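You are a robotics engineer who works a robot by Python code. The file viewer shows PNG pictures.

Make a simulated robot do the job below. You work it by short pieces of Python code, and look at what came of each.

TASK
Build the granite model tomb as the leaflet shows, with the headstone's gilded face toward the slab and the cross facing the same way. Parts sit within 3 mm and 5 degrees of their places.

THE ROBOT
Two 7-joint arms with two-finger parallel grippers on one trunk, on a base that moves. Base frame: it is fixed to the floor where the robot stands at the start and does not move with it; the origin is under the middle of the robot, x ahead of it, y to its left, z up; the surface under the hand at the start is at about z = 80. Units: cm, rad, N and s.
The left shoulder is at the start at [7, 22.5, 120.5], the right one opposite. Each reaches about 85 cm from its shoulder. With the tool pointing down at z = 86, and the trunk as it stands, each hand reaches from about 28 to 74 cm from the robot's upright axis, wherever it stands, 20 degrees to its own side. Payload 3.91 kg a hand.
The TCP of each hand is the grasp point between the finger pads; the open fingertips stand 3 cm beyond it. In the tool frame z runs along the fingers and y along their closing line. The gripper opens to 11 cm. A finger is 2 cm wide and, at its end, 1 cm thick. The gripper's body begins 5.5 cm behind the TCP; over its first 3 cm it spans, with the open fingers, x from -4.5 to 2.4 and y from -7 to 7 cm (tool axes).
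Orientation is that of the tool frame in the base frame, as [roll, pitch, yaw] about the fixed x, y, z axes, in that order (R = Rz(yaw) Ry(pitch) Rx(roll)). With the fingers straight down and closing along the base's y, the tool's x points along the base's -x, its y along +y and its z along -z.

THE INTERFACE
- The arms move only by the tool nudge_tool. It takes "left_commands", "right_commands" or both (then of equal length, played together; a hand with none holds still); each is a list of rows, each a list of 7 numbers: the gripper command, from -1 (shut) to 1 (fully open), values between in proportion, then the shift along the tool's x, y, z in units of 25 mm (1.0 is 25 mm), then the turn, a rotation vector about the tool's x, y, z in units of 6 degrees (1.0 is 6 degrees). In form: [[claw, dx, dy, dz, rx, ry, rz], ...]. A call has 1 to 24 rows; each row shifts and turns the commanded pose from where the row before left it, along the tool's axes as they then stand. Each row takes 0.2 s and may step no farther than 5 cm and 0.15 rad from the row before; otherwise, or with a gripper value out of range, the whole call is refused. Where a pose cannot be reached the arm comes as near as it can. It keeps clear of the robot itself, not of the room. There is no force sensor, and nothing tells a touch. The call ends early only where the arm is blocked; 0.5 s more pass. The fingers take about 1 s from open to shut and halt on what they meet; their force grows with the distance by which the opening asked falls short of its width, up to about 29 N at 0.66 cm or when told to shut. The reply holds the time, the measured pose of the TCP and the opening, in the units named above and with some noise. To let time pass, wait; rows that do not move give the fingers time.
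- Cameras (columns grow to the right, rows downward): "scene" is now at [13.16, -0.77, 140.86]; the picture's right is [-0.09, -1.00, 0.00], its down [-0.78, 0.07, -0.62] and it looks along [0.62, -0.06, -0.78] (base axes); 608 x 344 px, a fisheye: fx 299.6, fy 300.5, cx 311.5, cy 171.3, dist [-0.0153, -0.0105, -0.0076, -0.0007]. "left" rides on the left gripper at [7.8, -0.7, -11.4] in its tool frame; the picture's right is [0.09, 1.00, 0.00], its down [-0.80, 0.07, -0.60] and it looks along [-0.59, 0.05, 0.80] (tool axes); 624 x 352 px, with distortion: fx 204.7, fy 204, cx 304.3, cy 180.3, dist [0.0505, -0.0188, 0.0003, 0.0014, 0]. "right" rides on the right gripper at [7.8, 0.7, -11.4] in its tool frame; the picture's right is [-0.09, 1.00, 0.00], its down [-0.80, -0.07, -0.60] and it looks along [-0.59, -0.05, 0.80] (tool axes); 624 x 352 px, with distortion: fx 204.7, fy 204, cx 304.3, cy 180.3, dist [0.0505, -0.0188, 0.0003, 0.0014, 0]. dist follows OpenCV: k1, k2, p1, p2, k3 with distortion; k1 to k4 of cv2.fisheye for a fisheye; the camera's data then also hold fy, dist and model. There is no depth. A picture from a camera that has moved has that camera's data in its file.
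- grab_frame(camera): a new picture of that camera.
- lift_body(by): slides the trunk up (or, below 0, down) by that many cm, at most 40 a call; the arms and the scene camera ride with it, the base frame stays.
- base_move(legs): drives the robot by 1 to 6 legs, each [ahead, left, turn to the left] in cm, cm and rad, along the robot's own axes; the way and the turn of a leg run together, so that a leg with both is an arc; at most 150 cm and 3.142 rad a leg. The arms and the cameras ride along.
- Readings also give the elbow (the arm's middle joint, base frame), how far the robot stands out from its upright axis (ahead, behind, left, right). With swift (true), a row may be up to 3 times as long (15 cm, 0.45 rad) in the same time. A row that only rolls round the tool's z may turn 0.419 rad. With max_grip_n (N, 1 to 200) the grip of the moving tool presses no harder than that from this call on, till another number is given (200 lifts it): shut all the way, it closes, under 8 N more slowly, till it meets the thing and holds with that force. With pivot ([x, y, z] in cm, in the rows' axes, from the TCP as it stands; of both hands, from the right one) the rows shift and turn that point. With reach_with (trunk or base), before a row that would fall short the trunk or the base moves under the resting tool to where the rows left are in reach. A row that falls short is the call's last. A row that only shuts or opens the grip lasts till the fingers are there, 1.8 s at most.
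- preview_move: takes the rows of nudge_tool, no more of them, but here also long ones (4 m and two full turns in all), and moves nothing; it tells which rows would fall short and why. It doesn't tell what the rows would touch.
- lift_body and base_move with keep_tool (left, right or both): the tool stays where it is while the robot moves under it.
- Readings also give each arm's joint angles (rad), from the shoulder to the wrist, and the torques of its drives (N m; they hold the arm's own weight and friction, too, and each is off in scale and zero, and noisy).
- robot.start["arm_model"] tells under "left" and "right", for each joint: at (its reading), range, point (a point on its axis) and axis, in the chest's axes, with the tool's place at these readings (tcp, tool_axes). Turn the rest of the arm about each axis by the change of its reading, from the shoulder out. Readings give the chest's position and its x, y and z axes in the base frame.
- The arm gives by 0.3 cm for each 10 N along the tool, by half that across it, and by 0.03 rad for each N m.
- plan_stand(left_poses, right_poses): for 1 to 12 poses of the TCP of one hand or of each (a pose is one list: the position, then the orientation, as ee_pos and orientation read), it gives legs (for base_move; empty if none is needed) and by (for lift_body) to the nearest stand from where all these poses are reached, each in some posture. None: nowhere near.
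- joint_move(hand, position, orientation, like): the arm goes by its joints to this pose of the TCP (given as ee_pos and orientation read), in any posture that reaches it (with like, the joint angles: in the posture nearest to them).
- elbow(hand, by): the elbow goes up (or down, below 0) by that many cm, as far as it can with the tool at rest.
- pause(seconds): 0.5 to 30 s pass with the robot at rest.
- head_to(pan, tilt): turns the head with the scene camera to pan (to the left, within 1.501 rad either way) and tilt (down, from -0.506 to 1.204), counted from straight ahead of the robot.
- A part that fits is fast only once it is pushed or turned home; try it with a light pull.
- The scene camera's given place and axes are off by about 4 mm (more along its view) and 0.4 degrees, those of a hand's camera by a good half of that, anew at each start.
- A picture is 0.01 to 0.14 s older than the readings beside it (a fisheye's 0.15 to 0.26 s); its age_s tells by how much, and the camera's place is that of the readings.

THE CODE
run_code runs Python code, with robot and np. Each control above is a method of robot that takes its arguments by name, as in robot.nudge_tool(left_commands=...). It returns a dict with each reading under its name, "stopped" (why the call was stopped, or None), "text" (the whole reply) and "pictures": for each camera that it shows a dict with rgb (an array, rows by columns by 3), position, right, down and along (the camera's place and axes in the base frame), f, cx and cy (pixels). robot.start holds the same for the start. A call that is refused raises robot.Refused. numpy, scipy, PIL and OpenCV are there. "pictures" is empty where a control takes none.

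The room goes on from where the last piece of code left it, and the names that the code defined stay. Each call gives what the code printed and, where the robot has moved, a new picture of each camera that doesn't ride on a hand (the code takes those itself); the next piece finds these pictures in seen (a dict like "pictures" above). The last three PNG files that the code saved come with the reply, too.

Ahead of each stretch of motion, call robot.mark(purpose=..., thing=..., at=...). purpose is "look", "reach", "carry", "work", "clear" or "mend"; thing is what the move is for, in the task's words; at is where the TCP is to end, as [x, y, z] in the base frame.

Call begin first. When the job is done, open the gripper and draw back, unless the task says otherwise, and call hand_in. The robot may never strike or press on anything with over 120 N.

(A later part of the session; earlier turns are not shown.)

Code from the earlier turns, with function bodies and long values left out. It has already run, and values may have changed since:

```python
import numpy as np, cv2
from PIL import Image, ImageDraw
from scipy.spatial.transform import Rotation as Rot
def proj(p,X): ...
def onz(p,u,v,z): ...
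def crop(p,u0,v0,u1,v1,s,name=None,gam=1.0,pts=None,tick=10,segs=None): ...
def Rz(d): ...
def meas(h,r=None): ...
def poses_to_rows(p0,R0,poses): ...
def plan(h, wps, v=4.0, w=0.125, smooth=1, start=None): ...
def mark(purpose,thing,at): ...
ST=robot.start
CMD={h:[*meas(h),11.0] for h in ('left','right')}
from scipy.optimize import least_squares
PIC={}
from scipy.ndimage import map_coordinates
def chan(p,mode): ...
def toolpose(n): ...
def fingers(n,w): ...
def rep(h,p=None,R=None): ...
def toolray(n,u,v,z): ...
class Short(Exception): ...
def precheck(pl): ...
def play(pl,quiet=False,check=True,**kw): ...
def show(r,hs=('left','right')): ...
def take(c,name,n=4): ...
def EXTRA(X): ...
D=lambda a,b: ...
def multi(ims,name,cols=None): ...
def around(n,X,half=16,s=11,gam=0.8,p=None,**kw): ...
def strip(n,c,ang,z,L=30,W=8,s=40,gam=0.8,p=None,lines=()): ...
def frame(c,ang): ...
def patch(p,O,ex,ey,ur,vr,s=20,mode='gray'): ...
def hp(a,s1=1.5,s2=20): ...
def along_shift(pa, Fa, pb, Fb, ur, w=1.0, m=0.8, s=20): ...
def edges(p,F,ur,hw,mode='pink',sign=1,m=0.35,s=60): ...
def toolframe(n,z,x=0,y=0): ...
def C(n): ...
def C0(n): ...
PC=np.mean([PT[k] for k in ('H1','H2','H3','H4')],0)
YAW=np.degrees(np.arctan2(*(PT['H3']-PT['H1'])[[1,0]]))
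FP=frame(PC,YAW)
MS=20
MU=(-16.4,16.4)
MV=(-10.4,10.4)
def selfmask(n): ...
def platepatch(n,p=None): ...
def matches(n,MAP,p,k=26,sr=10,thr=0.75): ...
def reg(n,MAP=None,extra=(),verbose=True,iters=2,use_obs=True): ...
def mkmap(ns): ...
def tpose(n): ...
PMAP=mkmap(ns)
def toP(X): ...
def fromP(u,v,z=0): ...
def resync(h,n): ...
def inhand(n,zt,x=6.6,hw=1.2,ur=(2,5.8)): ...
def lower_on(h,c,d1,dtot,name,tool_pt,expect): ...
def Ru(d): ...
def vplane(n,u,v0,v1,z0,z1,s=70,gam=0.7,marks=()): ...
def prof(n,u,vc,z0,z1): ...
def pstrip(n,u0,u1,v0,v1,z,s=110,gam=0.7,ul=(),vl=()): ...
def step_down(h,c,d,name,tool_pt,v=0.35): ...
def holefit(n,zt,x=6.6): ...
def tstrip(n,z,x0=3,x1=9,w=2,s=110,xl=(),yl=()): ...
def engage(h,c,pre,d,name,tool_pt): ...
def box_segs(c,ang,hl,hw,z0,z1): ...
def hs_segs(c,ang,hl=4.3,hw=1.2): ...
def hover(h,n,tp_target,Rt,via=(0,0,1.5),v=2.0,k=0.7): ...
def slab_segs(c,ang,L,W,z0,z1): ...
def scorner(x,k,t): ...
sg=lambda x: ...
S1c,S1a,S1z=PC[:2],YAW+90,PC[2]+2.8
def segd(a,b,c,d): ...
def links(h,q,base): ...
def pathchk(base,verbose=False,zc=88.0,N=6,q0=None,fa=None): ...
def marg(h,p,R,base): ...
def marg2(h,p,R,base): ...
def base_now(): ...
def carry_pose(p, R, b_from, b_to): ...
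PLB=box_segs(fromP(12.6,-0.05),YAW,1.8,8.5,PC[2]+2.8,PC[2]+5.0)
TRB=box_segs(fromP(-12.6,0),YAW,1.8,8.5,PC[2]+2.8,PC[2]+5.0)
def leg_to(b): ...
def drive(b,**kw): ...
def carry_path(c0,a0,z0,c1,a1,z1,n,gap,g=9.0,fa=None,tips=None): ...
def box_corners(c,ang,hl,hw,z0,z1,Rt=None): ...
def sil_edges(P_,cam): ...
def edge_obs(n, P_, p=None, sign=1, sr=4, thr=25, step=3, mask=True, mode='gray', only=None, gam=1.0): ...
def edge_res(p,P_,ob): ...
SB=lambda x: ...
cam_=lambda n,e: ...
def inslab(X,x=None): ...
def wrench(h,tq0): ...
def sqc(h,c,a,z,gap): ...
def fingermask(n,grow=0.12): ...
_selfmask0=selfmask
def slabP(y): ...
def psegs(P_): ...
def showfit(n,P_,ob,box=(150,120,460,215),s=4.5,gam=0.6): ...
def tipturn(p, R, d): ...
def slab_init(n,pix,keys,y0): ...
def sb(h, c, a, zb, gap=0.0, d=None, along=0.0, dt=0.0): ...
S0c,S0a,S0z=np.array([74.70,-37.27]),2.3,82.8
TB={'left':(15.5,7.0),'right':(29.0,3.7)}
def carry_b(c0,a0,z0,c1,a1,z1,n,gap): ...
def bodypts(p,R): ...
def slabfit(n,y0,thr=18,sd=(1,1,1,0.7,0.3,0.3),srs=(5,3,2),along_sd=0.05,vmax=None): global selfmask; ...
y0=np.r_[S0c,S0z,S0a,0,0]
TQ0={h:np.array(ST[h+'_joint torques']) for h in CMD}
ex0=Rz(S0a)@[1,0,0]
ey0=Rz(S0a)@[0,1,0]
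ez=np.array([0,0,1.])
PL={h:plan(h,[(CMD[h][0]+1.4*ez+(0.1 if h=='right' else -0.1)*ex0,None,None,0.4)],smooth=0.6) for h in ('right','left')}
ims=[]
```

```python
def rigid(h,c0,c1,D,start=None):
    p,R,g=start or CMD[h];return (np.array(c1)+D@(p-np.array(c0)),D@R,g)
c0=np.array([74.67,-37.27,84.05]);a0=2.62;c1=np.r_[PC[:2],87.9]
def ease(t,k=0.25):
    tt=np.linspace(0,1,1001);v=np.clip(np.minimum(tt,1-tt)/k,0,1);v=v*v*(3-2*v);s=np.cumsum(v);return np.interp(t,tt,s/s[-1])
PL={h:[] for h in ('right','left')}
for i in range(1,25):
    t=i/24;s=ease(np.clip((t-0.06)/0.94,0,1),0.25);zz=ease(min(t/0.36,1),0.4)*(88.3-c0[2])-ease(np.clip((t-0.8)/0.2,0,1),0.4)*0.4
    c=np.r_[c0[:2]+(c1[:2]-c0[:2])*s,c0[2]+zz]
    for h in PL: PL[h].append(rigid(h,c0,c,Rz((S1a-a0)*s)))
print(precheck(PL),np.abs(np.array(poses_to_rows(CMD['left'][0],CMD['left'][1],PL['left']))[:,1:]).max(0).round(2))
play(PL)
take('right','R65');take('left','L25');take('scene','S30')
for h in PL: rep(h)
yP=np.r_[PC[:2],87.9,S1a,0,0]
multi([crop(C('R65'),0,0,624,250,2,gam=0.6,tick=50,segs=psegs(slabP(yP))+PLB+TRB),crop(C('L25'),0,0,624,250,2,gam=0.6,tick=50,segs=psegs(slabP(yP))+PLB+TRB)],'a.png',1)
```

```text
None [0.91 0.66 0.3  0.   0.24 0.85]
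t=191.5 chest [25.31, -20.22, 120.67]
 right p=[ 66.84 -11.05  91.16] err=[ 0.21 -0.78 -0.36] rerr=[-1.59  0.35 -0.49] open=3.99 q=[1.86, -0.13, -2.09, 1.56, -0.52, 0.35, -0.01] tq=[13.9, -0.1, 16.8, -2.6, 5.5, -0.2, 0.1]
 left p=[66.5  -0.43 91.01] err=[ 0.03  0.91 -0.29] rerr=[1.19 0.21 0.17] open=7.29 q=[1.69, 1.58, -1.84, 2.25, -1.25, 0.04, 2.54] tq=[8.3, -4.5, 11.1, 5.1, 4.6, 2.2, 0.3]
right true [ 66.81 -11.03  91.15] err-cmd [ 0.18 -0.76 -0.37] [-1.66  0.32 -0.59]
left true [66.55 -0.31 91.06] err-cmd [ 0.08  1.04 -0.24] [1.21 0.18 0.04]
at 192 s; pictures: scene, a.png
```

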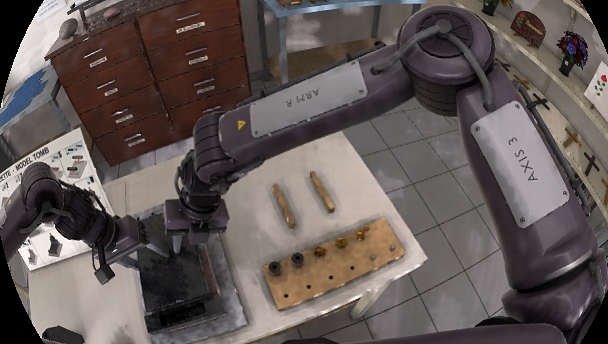

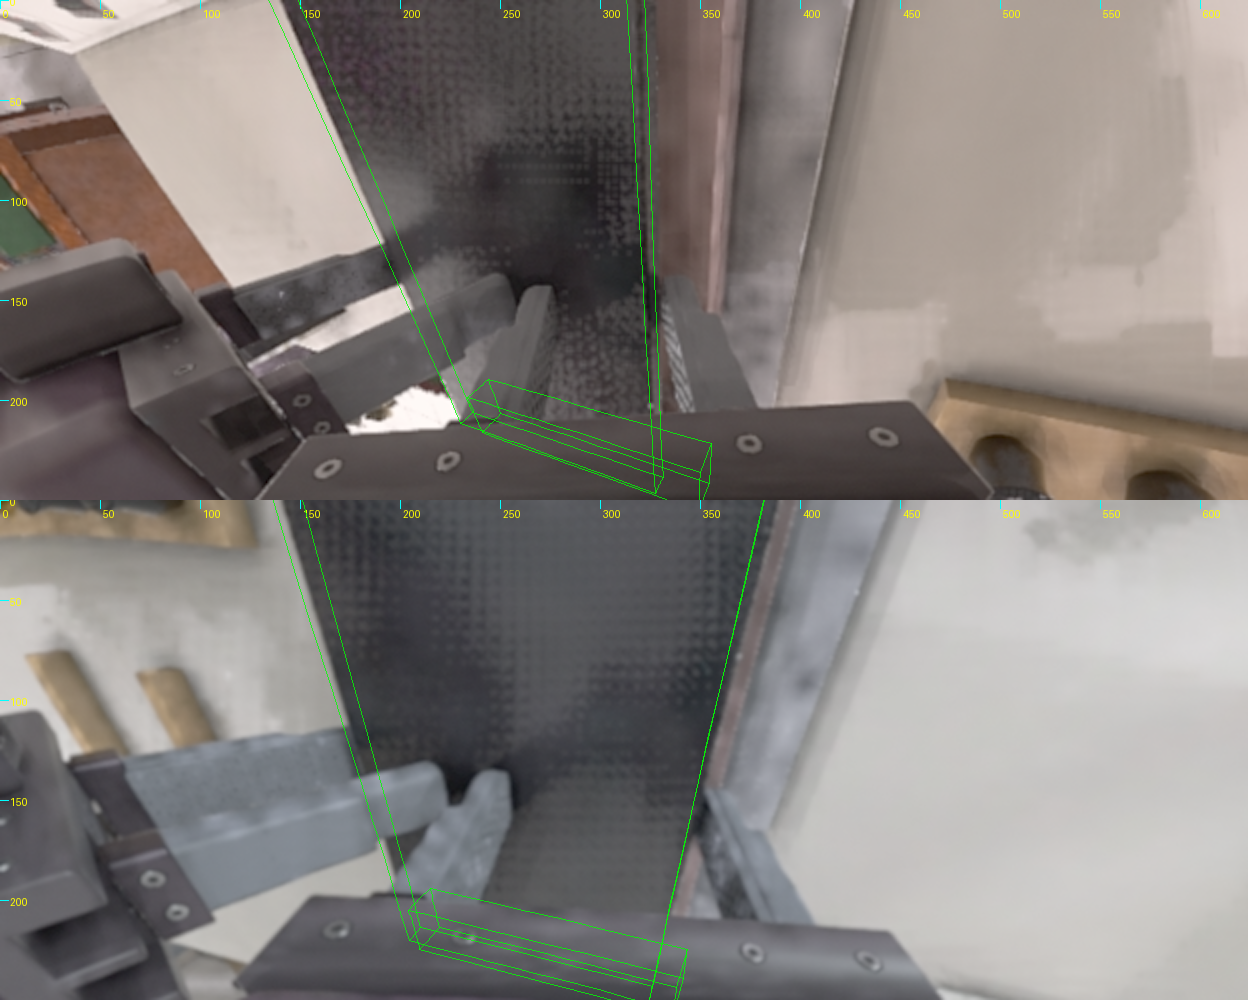

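```python
ims=[]
for n in ('R65','L25'):
    y,ob=slabfit(n,yP,sd=(1,1,1,2,8,2),srs=(10,5,3,2),thr=14);ims.append(showfit(n,slabP(y),ob,box=(130,0,400,215),s=3))
multi(ims,'a.png',2)
multi([crop(C('S30'),120,190,250,344,6,gam=0.5,segs=psegs(slabP(yP))+TRB+PLB),crop(C('S30'),120,190,250,344,6,gam=0.5)],'b.png')
```

```text
R65 128 [66.52, -4.09, 87.48, 91.34, 0.54, 0.53] med 0.07 tips [[-7.33, -0.11, 0.02], [-3.8, -0.11, 1.88]]
L25 144 [66.53, -4.35, 87.79, 91.28, 0.88, -0.04] med 0.14 tips [[6.83, -0.11, -0.55], [-0.23, -0.12, 1.26]]
at 192 s; pictures: a.png, b.png
```

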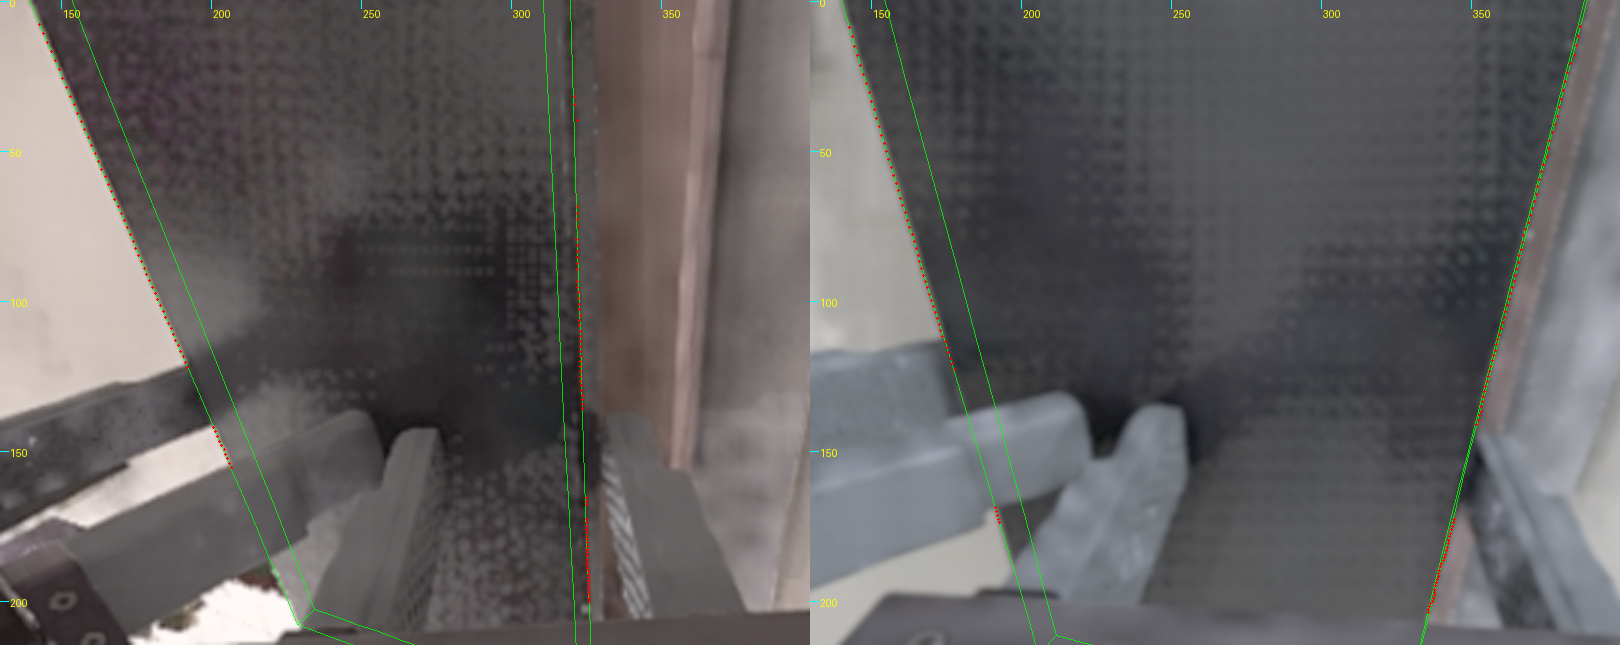

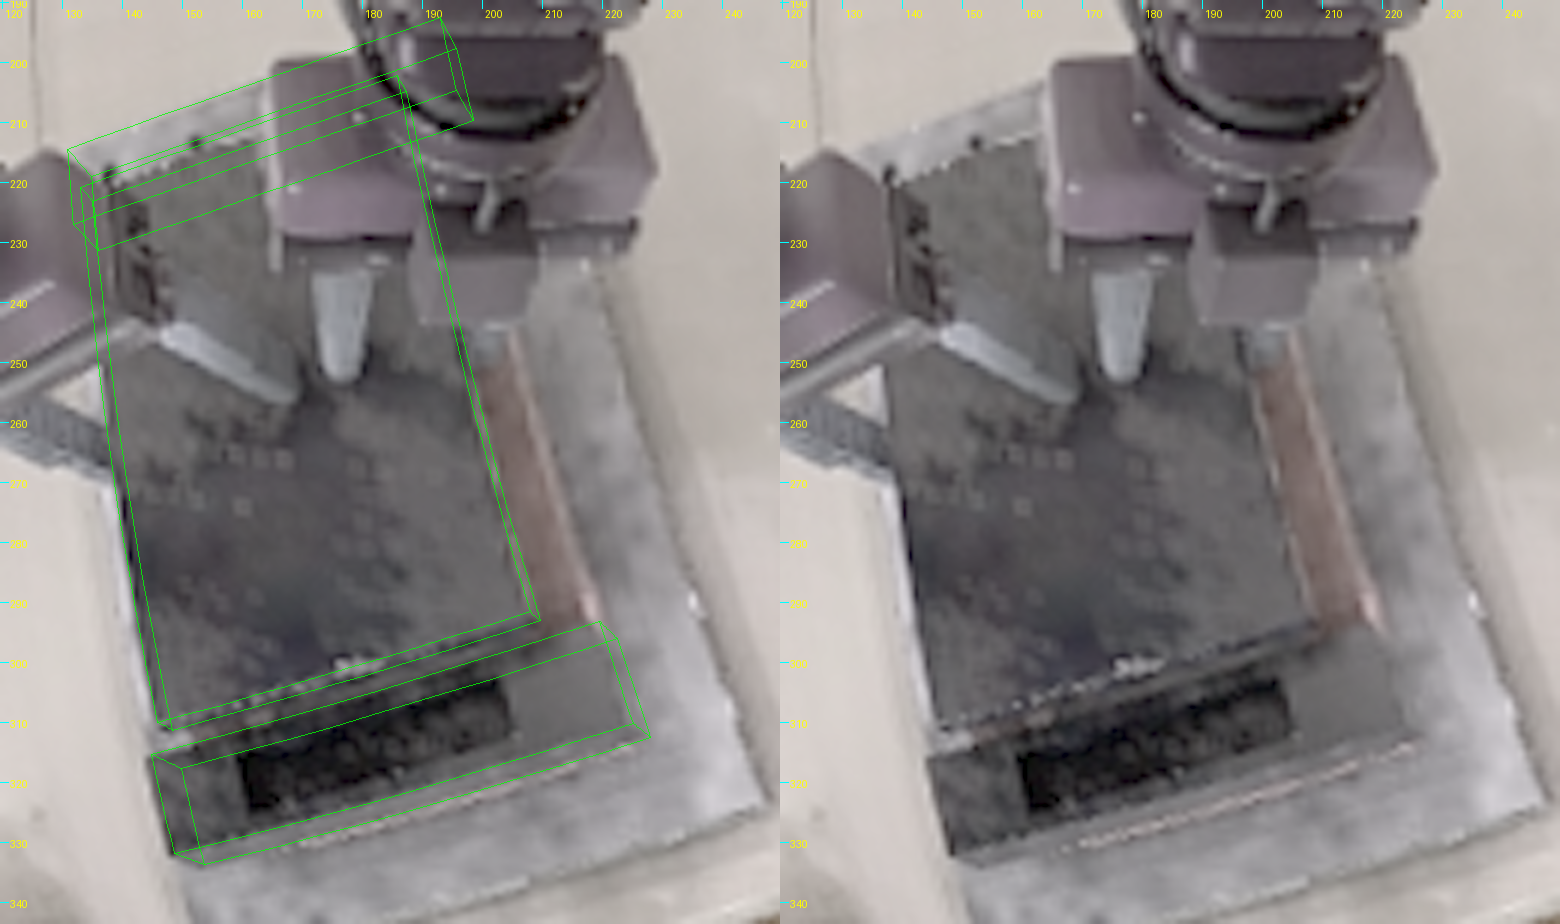

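```python
for n in ('S24','S25','S30','R58','L18','R65','L25'): 
    try: reg(n)
    except Exception as e: print(n,e)
ims=[]
for n in ('S25','S30'):
    for z in (5.0,):
        ims.append(pstrip(n,-17.5,-7,-11.5,11.5,z,s=34,ul=(-14.4,-10.8),vl=(-8.5,8.5),gam=0.55));ims.append(pstrip(n,7,17.5,-11.5,11.5,z,s=34,ul=(14.4,10.8,12.6),vl=(-8.5,8.5,6.6,2.5,-2.5,-6.6),gam=0.8))
multi(ims,'a.png',2)
ims=[pstrip('S30',-13,-8,-9,9,7.3,s=70,ul=(-10.6,),vl=(-6.86,6.86),gam=0.5),pstrip('S30',8,13,-9,9,7.3,s=70,ul=(10.6,),vl=(-6.86,6.86),gam=0.7)]
multi(ims,'b.png',1)
```

```text
S24 68 rms 0.045 [-0.    0.02  0.06] [-0.01 -0.03  0.28]
S25 77 rms 0.044 [-0.06  0.02  0.05] [-0.04  0.01  0.07]
S30 3 rms 0.045 [0.03 0.02 0.02] [ 0.   -0.01  0.01]
R58 22 rms 0.072 [-0.11 -0.02  0.07] [ 0.    0.   -0.01]
L18 44 rms 0.046 [-0.04 -0.01  0.03] [-0.05  0.17  0.  ]
R65 no matches
L25 no matches
at 192 s; pictures: a.png, b.png
```

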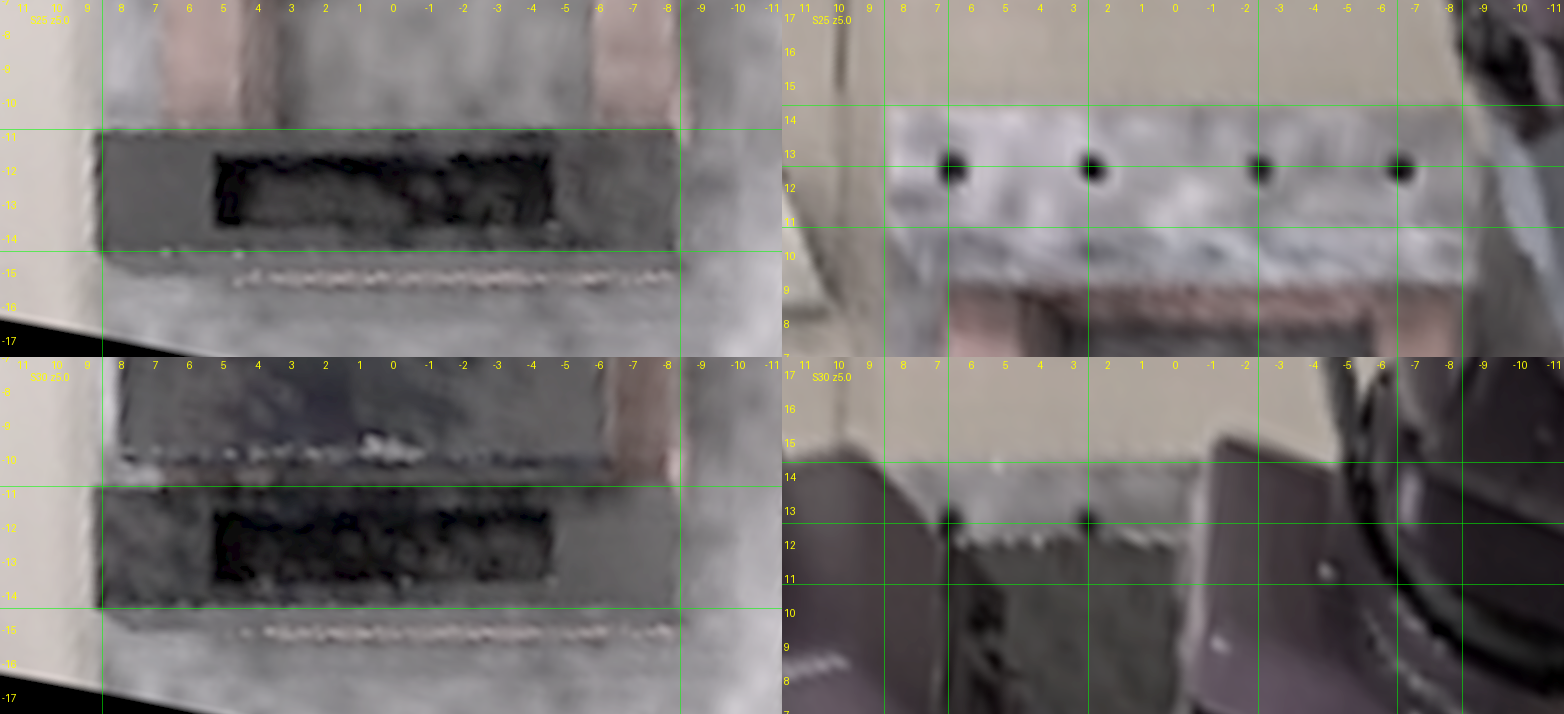

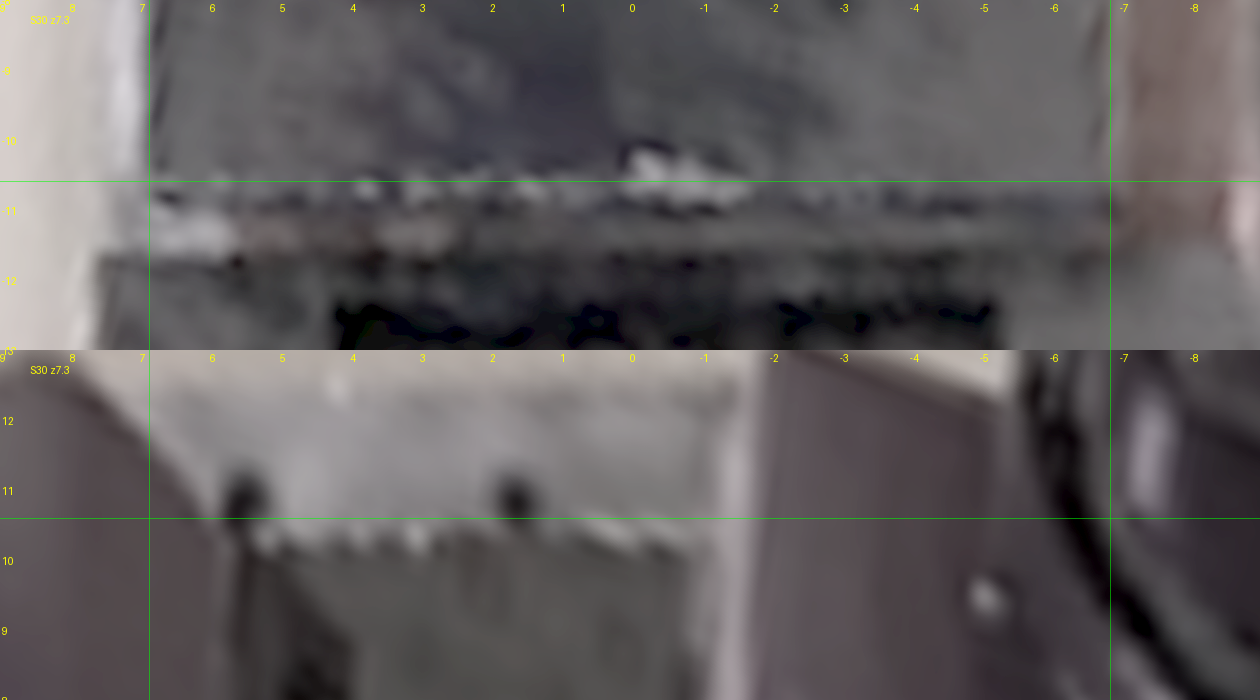

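```python
ims=[]
for z in (5.0,5.5):
    for n in ('S24','S25','L18'):
        ims.append(pstrip(n,-16,-9,-10,10,z,s=38,ul=(-14.4,-10.8),vl=(-8.5,8.5,-5,5),gam=0.5))
multi([ims[i] for i in (0,3,1,4,2,5)],'a.png',2)
crop(C('L18'),0,80,180,215,8,'b.png',gam=0.5,segs=TRB)
```

```text
at 192 s; pictures: a.png, b.png
```

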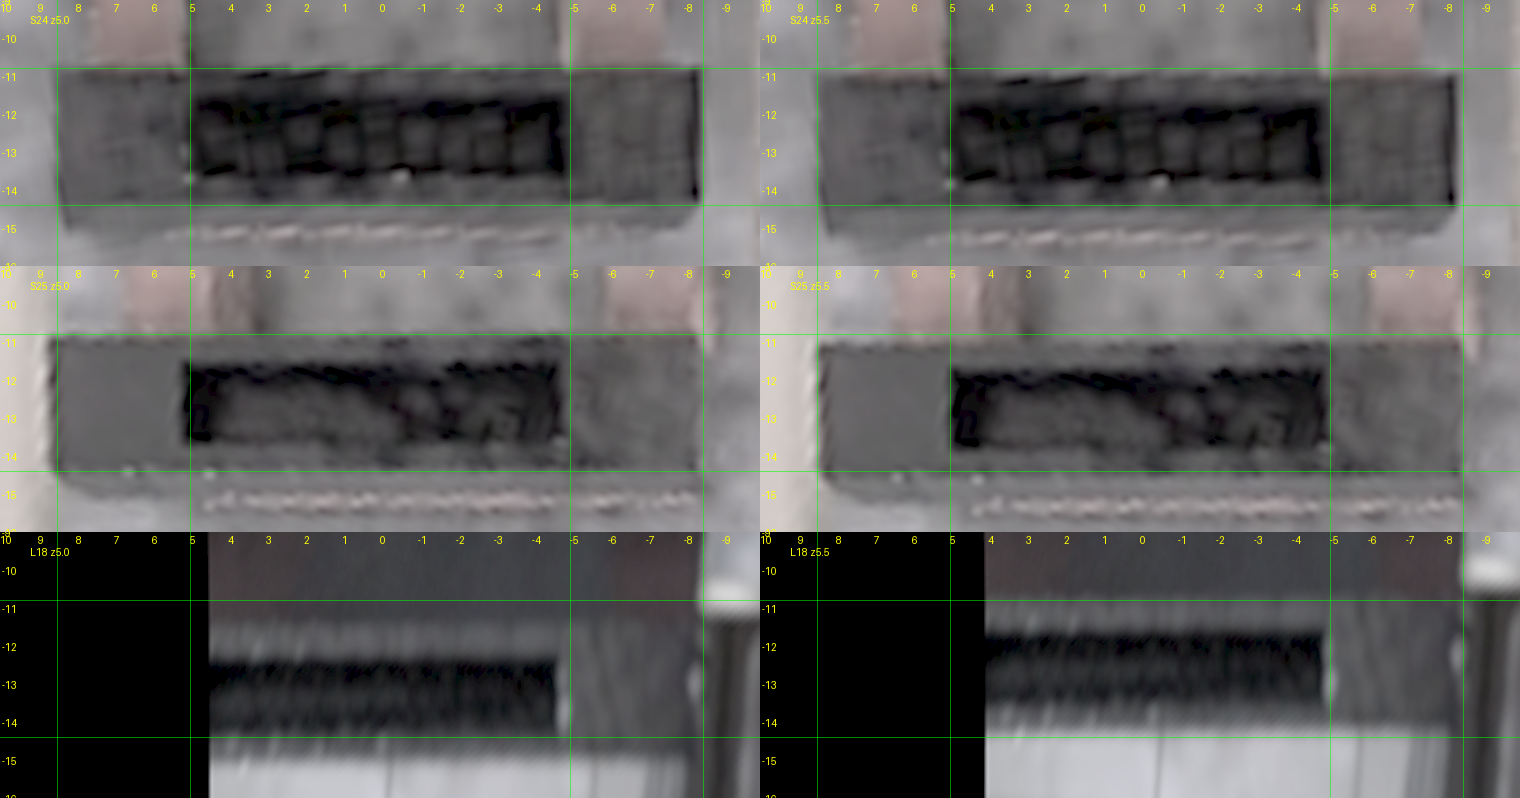

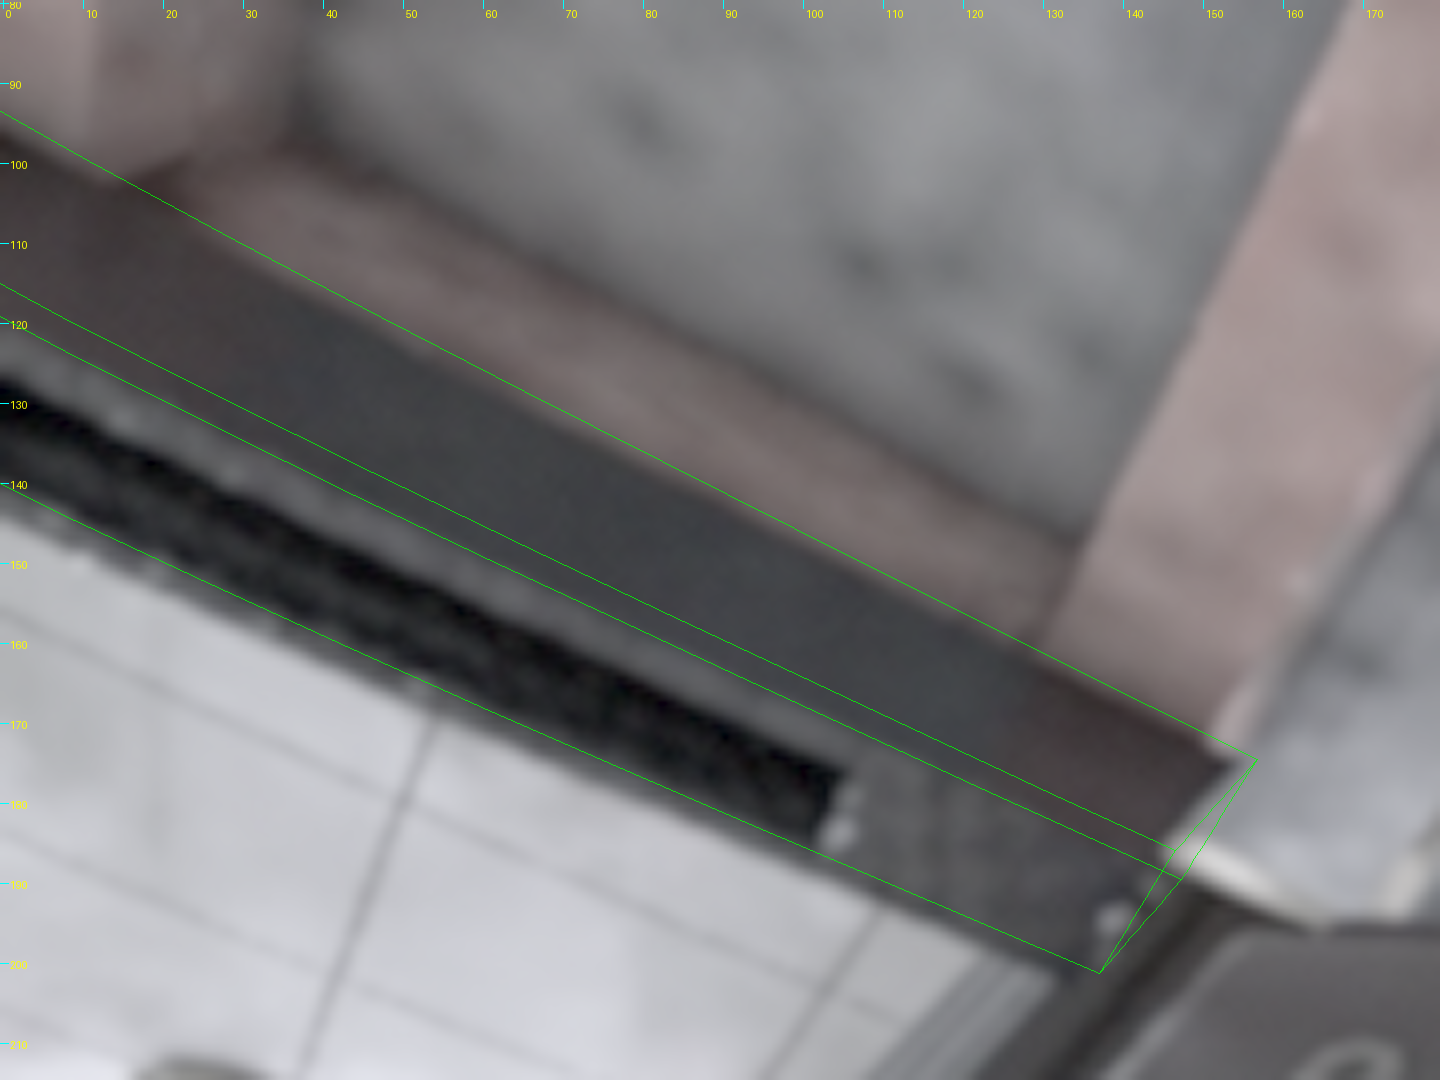

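```python
TRB=box_segs(fromP(-12.66,0.07),YAW,1.8,8.45,PC[2]+2.8,PC[2]+5.4)
yR=np.r_[66.52,-4.52,87.9,91.3,0.7,0]
yR,ob=slabfit('R65',yR,sd=(1,1,1,2,3,1),srs=(2.5,2,2),thr=12)
ims=[crop(C('R65'),210,185,255,222,14,gam=0.5,tick=5,segs=psegs(slabP(yR))),crop(C('R65'),210,185,255,222,14,gam=0.5,tick=5),crop(C('R64'),210,185,255,222,14,gam=0.5,tick=5),crop(C('R62'),210,185,255,222,14,gam=0.5,tick=5)]
multi(ims,'a.png',2)
multi([showfit('R65',slabP(yR),ob,box=(290,0,440,215),s=4),crop(C('L25'),320,0,470,215,4,gam=0.6)],'b.png')
```

```text
R65 62 [66.52, -4.58, 87.73, 91.32, 0.53, 0.02] med 0.04 tips [[-6.85, -0.12, -0.17], [-3.31, -0.12, 1.67]]
at 192 s; pictures: a.png, b.png
```

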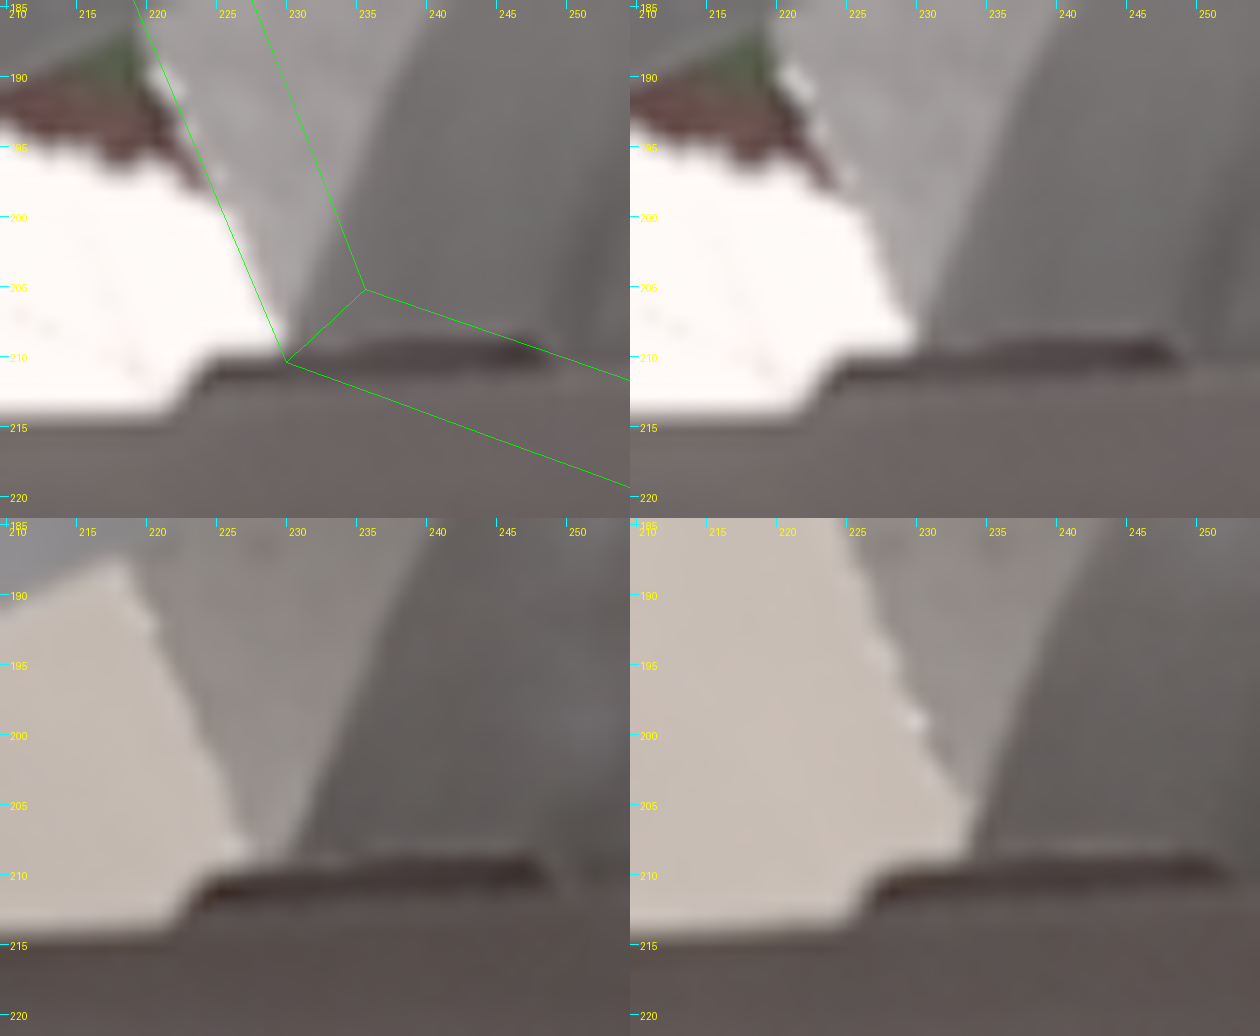

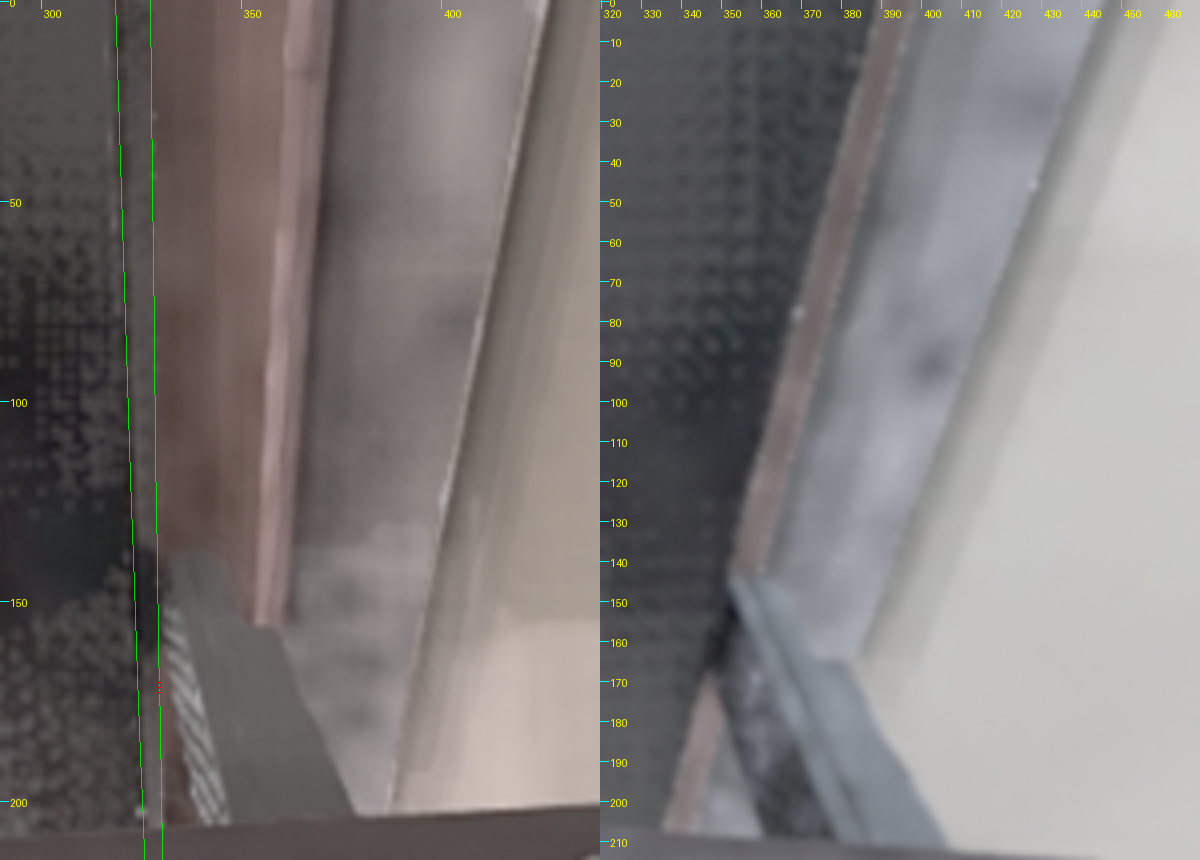

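```python
def stripmatch(n,v0,v1,u0,u1,p=None,sr=12,show=None):
    p=p or C(n);U,V=np.meshgrid(np.arange(*MU,1/MS),np.arange(*MV,1/MS))
    uv=proj(p,FP[0]+U[...,None]*FP[1]+V[...,None]*FP[2]).astype(np.float32)
    g=np.log(cv2.remap(p['rgb'].astype(np.float32).mean(2),uv[...,0],uv[...,1],cv2.INTER_CUBIC).clip(3))
    j0,j1=int((v0-MV[0])*MS),int((v1-MV[0])*MS);i0,i1=int((u0-MU[0])*MS),int((u1-MU[0])*MS)
    a=g[j0:j1,i0:i1];a=cv2.GaussianBlur(a,(0,0),2.5)-cv2.GaussianBlur(a,(0,0),14);a=a-a.mean(1,keepdims=True)
    M=cv2.copyMakeBorder(PMAP,sr,sr,sr,sr,cv2.BORDER_CONSTANT,value=0)[j0:j1+2*sr,i0:i1+2*sr]
    r=cv2.matchTemplate(M,a.astype(np.float32),cv2.TM_CCOEFF_NORMED);y,x=np.unravel_index(r.argmax(),r.shape);y=np.clip(y,1,2*sr-1);x=np.clip(x,1,2*sr-1)
    f=lambda a,b,c:0.5*(a-c)/(a-2*b+c)
    if show is not None: show.append(np.vstack([a/a.std(),PMAP[j0:j1,i0:i1]/PMAP[j0:j1,i0:i1].std()]))
    return round(float((x-sr+f(*r[y,x-1:x+2]))/MS),2),round(float((y-sr+f(*r[y-1:y+2,x]))/MS),2),round(float(r[y,x]),2)
sh=[]
for n,v0,v1 in (('R65',-10.1,-8.5),('L25',8.4,10.1)):
    print(n,toP(C(n)['position']))
    for u0,u1 in (((0,4.5),(4.5,9),(0,9),(-5,0)) if n=='R65' else ((-9,-4.5),(-4.5,0),(-9,0))): print(u0,u1,stripmatch(n,v0,v1,u0,u1,show=sh if u1-u0==9 else None))
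multi([Image.fromarray((128+45*s).clip(0,255).astype(np.uint8)).resize((s.shape[1]*4,s.shape[0]*4)) for s in sh],'a.png')
```

```text
R65 [  7.63 -12.41  19.08]
0 4.5 (-0.13, 0.03, 0.69)
4.5 9 (-0.16, -0.32, 0.46)
0 9 (-0.16, -0.32, 0.4)
-5 0 (-0.07, 0.11, 0.88)
L25 [-7.54  6.61 20.5 ]
-9 -4.5 (-0.23, -0.19, 0.82)
-4.5 0 (-0.24, -0.01, 0.89)
-9 0 (-0.27, -0.1, 0.81)
at 192 s; pictures: a.png
```

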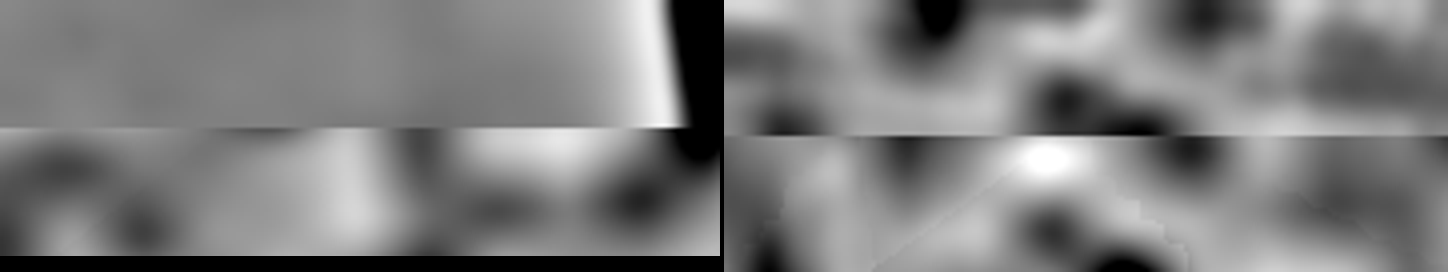

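```python
def lineobs(n,A,B,mode,sign,sr=3,thr=4,step=2,p=None):
    # edge points near the line A-B; sign: +1 if the channel rises toward the picture's right
    p=p or C(n);g=chan(p,mode);M=cv2.erode(fingermask(n),np.ones((5,5),np.uint8)) if PIC[n]['cam']!='scene' else np.ones(g.shape,np.uint8);out=[]
    for s in np.linspace(0,1,60):
        X=A+(B-A)*s;uv=proj(p,X)
        if not(6<uv[0]<g.shape[1]-6 and 6<uv[1]<g.shape[0]-6) or not M[int(uv[1]),int(uv[0])]: continue
        t=proj(p,X+(B-A)*1e-3)-uv;t/=np.linalg.norm(t);nn=np.array([-t[1],t[0]]);nn*=np.sign(nn[0])
        o=np.arange(-sr-2,sr+2.01,0.25);pr=np.mean([map_coordinates(g,(uv+j*t+o[:,None]*nn)[:,::-1].T,order=1,mode='nearest') for j in (-2,-1,0,1,2)],0)
        d=sign*np.gradient(pr);i=8+d[8:-8].argmax()
        if sign*(pr[i+8]-pr[i-8])<thr or i in(8,len(o)-9): continue
        w=np.clip(d[i-6:i+7]-0.4*d[i],0,None);out.append((s,uv+nn*(w@o[i-6:i+7])/w.sum(),nn))
    return out
def linefitP(n,v,z,mode,sign,u0=-9,u1=9,**k):
    ob=lineobs(n,fromP(u0,v,z),fromP(u1,v,z),mode,sign,**k);Q=np.array([(onz(C(n),*o[1],PC[2]+z)-FP[0])@np.array(FP[1:]).T for o in ob])
    if len(Q)<5: return None
    o=least_squares(lambda x:(Q[:,1]-x[0]-x[1]*Q[:,0])/0.03,[v,0],loss='cauchy').x
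    return dict(n=len(Q),v=round(o[0],2),ang=round(np.degrees(o[1]),2),u=Q[[0,-1],0].round(1).tolist(),res=round(np.median(abs(Q[:,1]-o[0]-o[1]*Q[:,0])),3))
def slabreport(nr,nl,ns,zb):
    print('R slab near bottom',linefitP(nr,-6.86,zb,'pink',1,sr=4),'\nR slab far top',linefitP(nr,6.86,zb+1.07,'gray',-1,u0=0.5,sr=5,thr=20),'\nR kerb foot',linefitP(nr,-7.8,0,'pink',-1,sr=4),'\nR kerb top',linefitP(nr,-7.8,2.8,'gray',1,u0=2,sr=4))
    print('L slab near',linefitP(nl,6.86,zb,'pink',1,sr=4),'\nL slab far top',linefitP(nl,-6.86,zb+1.07,'gray',-1,u1=-0.5,sr=5,thr=20),'\nL kerb top',linefitP(nl,7.8,2.8,'pink',-1,sr=4))
    print('S slab left top',linefitP(ns,6.86,zb+1.07,'gray',-1,u0=-10,u1=-1.5,sr=2,thr=20),'\nS slab right bottom',linefitP(ns,-6.86,zb,'pink',1,u0=-10,u1=-1,sr=2),'\nS kerb',linefitP(ns,-7.8,0,'pink',-1,u0=-10,u1=0,sr=2))
slabreport('R65','L25','S30',6.13)
for n in ('R65','L25'):
    t,R=tpose(n);w=PIC[n]['open'];print(n,toP(t+R@[0,w/2,3]),toP(meas(PIC[n]['cam'])[0]+R@[0,w/2,3]))
```

```text
R slab near bottom {'n': 35, 'v': np.float64(-6.98), 'ang': np.float64(-0.72), 'u': [-5.0, 7.8], 'res': np.float64(0.035)} 
R slab far top {'n': 54, 'v': np.float64(6.7), 'ang': np.float64(-1.66), 'u': [1.4, 9.0], 'res': np.float64(0.008)} 
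R kerb foot {'n': 37, 'v': np.float64(-8.02), 'ang': np.float64(-0.19), 'u': [-2.9, 8.0], 'res': np.float64(0.024)} 
R kerb top {'n': 53, 'v': np.float64(-7.89), 'ang': np.float64(-0.26), 'u': [2.0, 8.2], 'res': np.float64(0.012)}
L slab near {'n': 24, 'v': np.float64(7.03), 'ang': np.float64(-0.66), 'u': [-6.8, 4.7], 'res': np.float64(0.017)} 
L slab far top {'n': 48, 'v': np.float64(-6.69), 'ang': np.float64(-0.03), 'u': [-7.7, -0.3], 'res': np.float64(0.005)} 
L kerb top {'n': 39, 'v': np.float64(7.93), 'ang': np.float64(-0.04), 'u': [-9.0, 7.5], 'res': np.float64(0.015)}
S slab left top {'n': 60, 'v': np.float64(6.87), 'ang': np.float64(-1.0), 'u': [-10.0, -1.5], 'res': np.float64(0.009)} 
S slab right bottom {'n': 60, 'v': np.float64(-7.0), 'ang': np.float64(-1.08), 'u': [-10.0, -1.0], 'res': np.float64(0.012)} 
S kerb {'n': 28, 'v': np.float64(-7.93), 'ang': np.float64(0.54), 'u': [-9.8, -2.0], 'res': np.float64(0.013)}
R65 [ 0.02 -6.9   5.9 ] [ 0.05 -6.93  5.91]
L25 [0.18 7.   5.58] [0.13 6.88 5.53]
at 192 s; pictures: none, as the robot has not moved
```

```python
multi([crop(C('R64'),120,105,270,200,5,gam=0.5),crop(C('R65'),120,105,270,200,5,gam=0.5),crop(C('L24'),100,95,250,190,5,gam=0.5),crop(C('L25'),100,95,250,190,5,gam=0.5)],'a.png',2)
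for a,b in (('R64','L24'),('R65','L25')):
    (t,R),(t2,R2)=tpose(a),tpose(b);print(((t2-t)@R).round(2),Rot.from_matrix(R.T@R2).as_euler('zxy',degrees=True).round(2))
```

```text
[ 0.08 -9.6   4.76] [-179.27  -41.55   -0.44]
[-0.01 -9.48  5.01] [179.59 -41.64   0.36]
at 192 s; pictures: a.png
```

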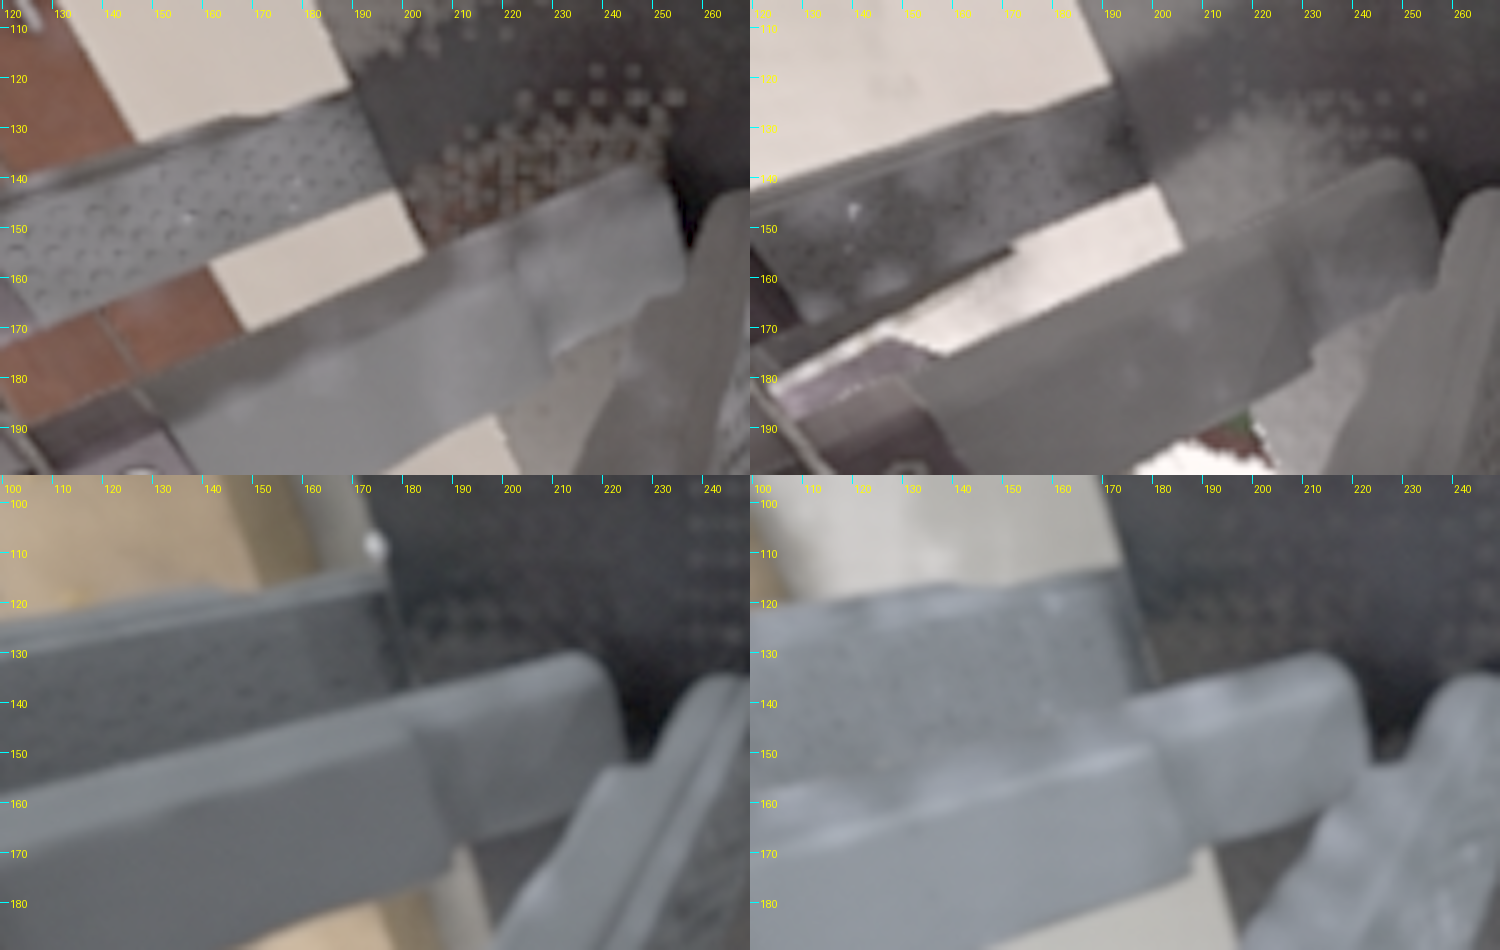

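```python
TQ1={h:np.array(ST[h+'_joint torques']) for h in CMD}
cc=fromP(0,0,6.1);D=Rot.from_rotvec(FP[2]*np.radians(-0.55)).as_matrix()@Rz(0.65)
PL={}
for h,dz1,dz2 in (('right',-0.35,-1.6),('left',-0.05,-1.3)):
    p,R,g=rigid(h,cc,cc-0.04*FP[1],D)
    PL[h]=plan(h,[(p+dz1*ez,R,g,0.15),(p+dz2*ez,R,g,0.3)],smooth=0.5)
print({h:len(PL[h]) for h in PL})
nmax=max(map(len,PL.values()))
for h,dz1,dz2 in (('right',-0.35,-1.6),('left',-0.05,-1.3)):
    p,R,g=rigid(h,cc,cc-0.04*FP[1],D);p0,R0,_=CMD[h]
    PL[h]=[((p0+p)/2+dz1/2*ez,Rot.from_matrix([R0,R]).mean().as_matrix(),g),(p+dz1*ez,R,g)]+[(p+(dz1+(dz2-dz1)*s)*ez,R,g) for s in (0.12,0.35,0.6,0.85,1.0)]
play(PL)
take('right','R66');take('left','L26');take('scene','S31')
for h in PL: rep(h);print(wrench(h,TQ1[h]))
slabreport('R66','L26','S31',4.65)
for n in ('R66','L26'):
    t,R=tpose(n);w=PIC[n]['open'];print(n,toP(t+R@[0,w/2,3]),toP(meas(PIC[n]['cam'])[0]+R@[0,w/2,3]))
ims=[pstrip('S31',-15,-8,-9,9,5.7,s=70,ul=(-10.6,),vl=(-6.86,6.86),gam=0.5),pstrip('S31',8,15,-9,9,5.7,s=70,ul=(10.6,),vl=(-6.86,6.86),gam=0.7)]
multi(ims,'b.png',1)
```

```text
{'right': 8, 'left': 6}
t=193.4 chest [25.32, -20.2, 120.67]
 right p=[ 67.   -11.05  89.56] err=[ 0.38 -0.78 -0.36] rerr=[-1.76  0.25 -0.47] open=3.99 q=[1.83, -0.15, -2.11, 1.53, -0.5, 0.33, -0.04] tq=[13.7, -1.4, 16.5, -2.8, 5.6, -0.1, 0.2]
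 left p=[66.46 -0.44 89.64] err=[ 0.1   0.91 -0.36] rerr=[1.08 0.14 0.28] open=7.29 q=[1.66, 1.58, -1.86, 2.25, -1.2, 0.0, 2.54] tq=[8.8, -4.6, 11.3, 6.1, 4.5, 2.2, 0.3]
right true [ 66.81 -11.02  89.47] err-cmd [ 0.19 -0.75 -0.45] [-1.88  0.25 -0.26]
[-0.1  1.1 -1.6]
left true [66.48 -0.51 89.78] err-cmd [ 0.12  0.84 -0.22] [1.06 0.15 0.15]
[-0.9  0.2  2.5]
R slab near bottom {'n': 43, 'v': np.float64(-7.06), 'ang': np.float64(0.37), 'u': [-4.9, 8.1], 'res': np.float64(0.01)} 
R slab far top {'n': 55, 'v': np.float64(6.7), 'ang': np.float64(0.4), 'u': [1.3, 9.0], 'res': np.float64(0.007)} 
R kerb foot {'n': 31, 'v': np.float64(-8.02), 'ang': np.float64(-0.02), 'u': [-1.4, 8.0], 'res': np.float64(0.013)} 
R kerb top {'n': 54, 'v': np.float64(-7.87), 'ang': np.float64(-0.34), 'u': [2.0, 8.3], 'res': np.float64(0.007)}
L slab near {'n': 37, 'v': np.float64(6.96), 'ang': np.float64(0.4), 'u': [-8.7, 5.0], 'res': np.float64(0.031)} 
L slab far top {'n': 46, 'v': np.float64(-6.91), 'ang': np.float64(0.26), 'u': [-7.7, -1.2], 'res': np.float64(0.008)} 
L kerb top {'n': 33, 'v': np.float64(7.74), 'ang': np.float64(-0.53), 'u': [-8.7, 6.2], 'res': np.float64(0.02)}
S slab left top {'n': 60, 'v': np.float64(6.98), 'ang': np.float64(0.64), 'u': [-10.0, -1.5], 'res': np.float64(0.014)} 
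S slab right bottom {'n': 52, 'v': np.float64(-7.02), 'ang': np.float64(-0.29), 'u': [-10.0, -1.5], 'res': np.float64(0.041)} 
S kerb {'n': 43, 'v': np.float64(-7.93), 'ang': np.float64(0.32), 'u': [-9.8, -0.2], 'res': np.float64(0.017)}
R66 [ 0.06 -6.91  4.23] [ 0.25 -6.95  4.31]
L26 [0.11 6.79 4.3 ] [0.09 6.86 4.16]
at 193 s; pictures: scene, b.png
```

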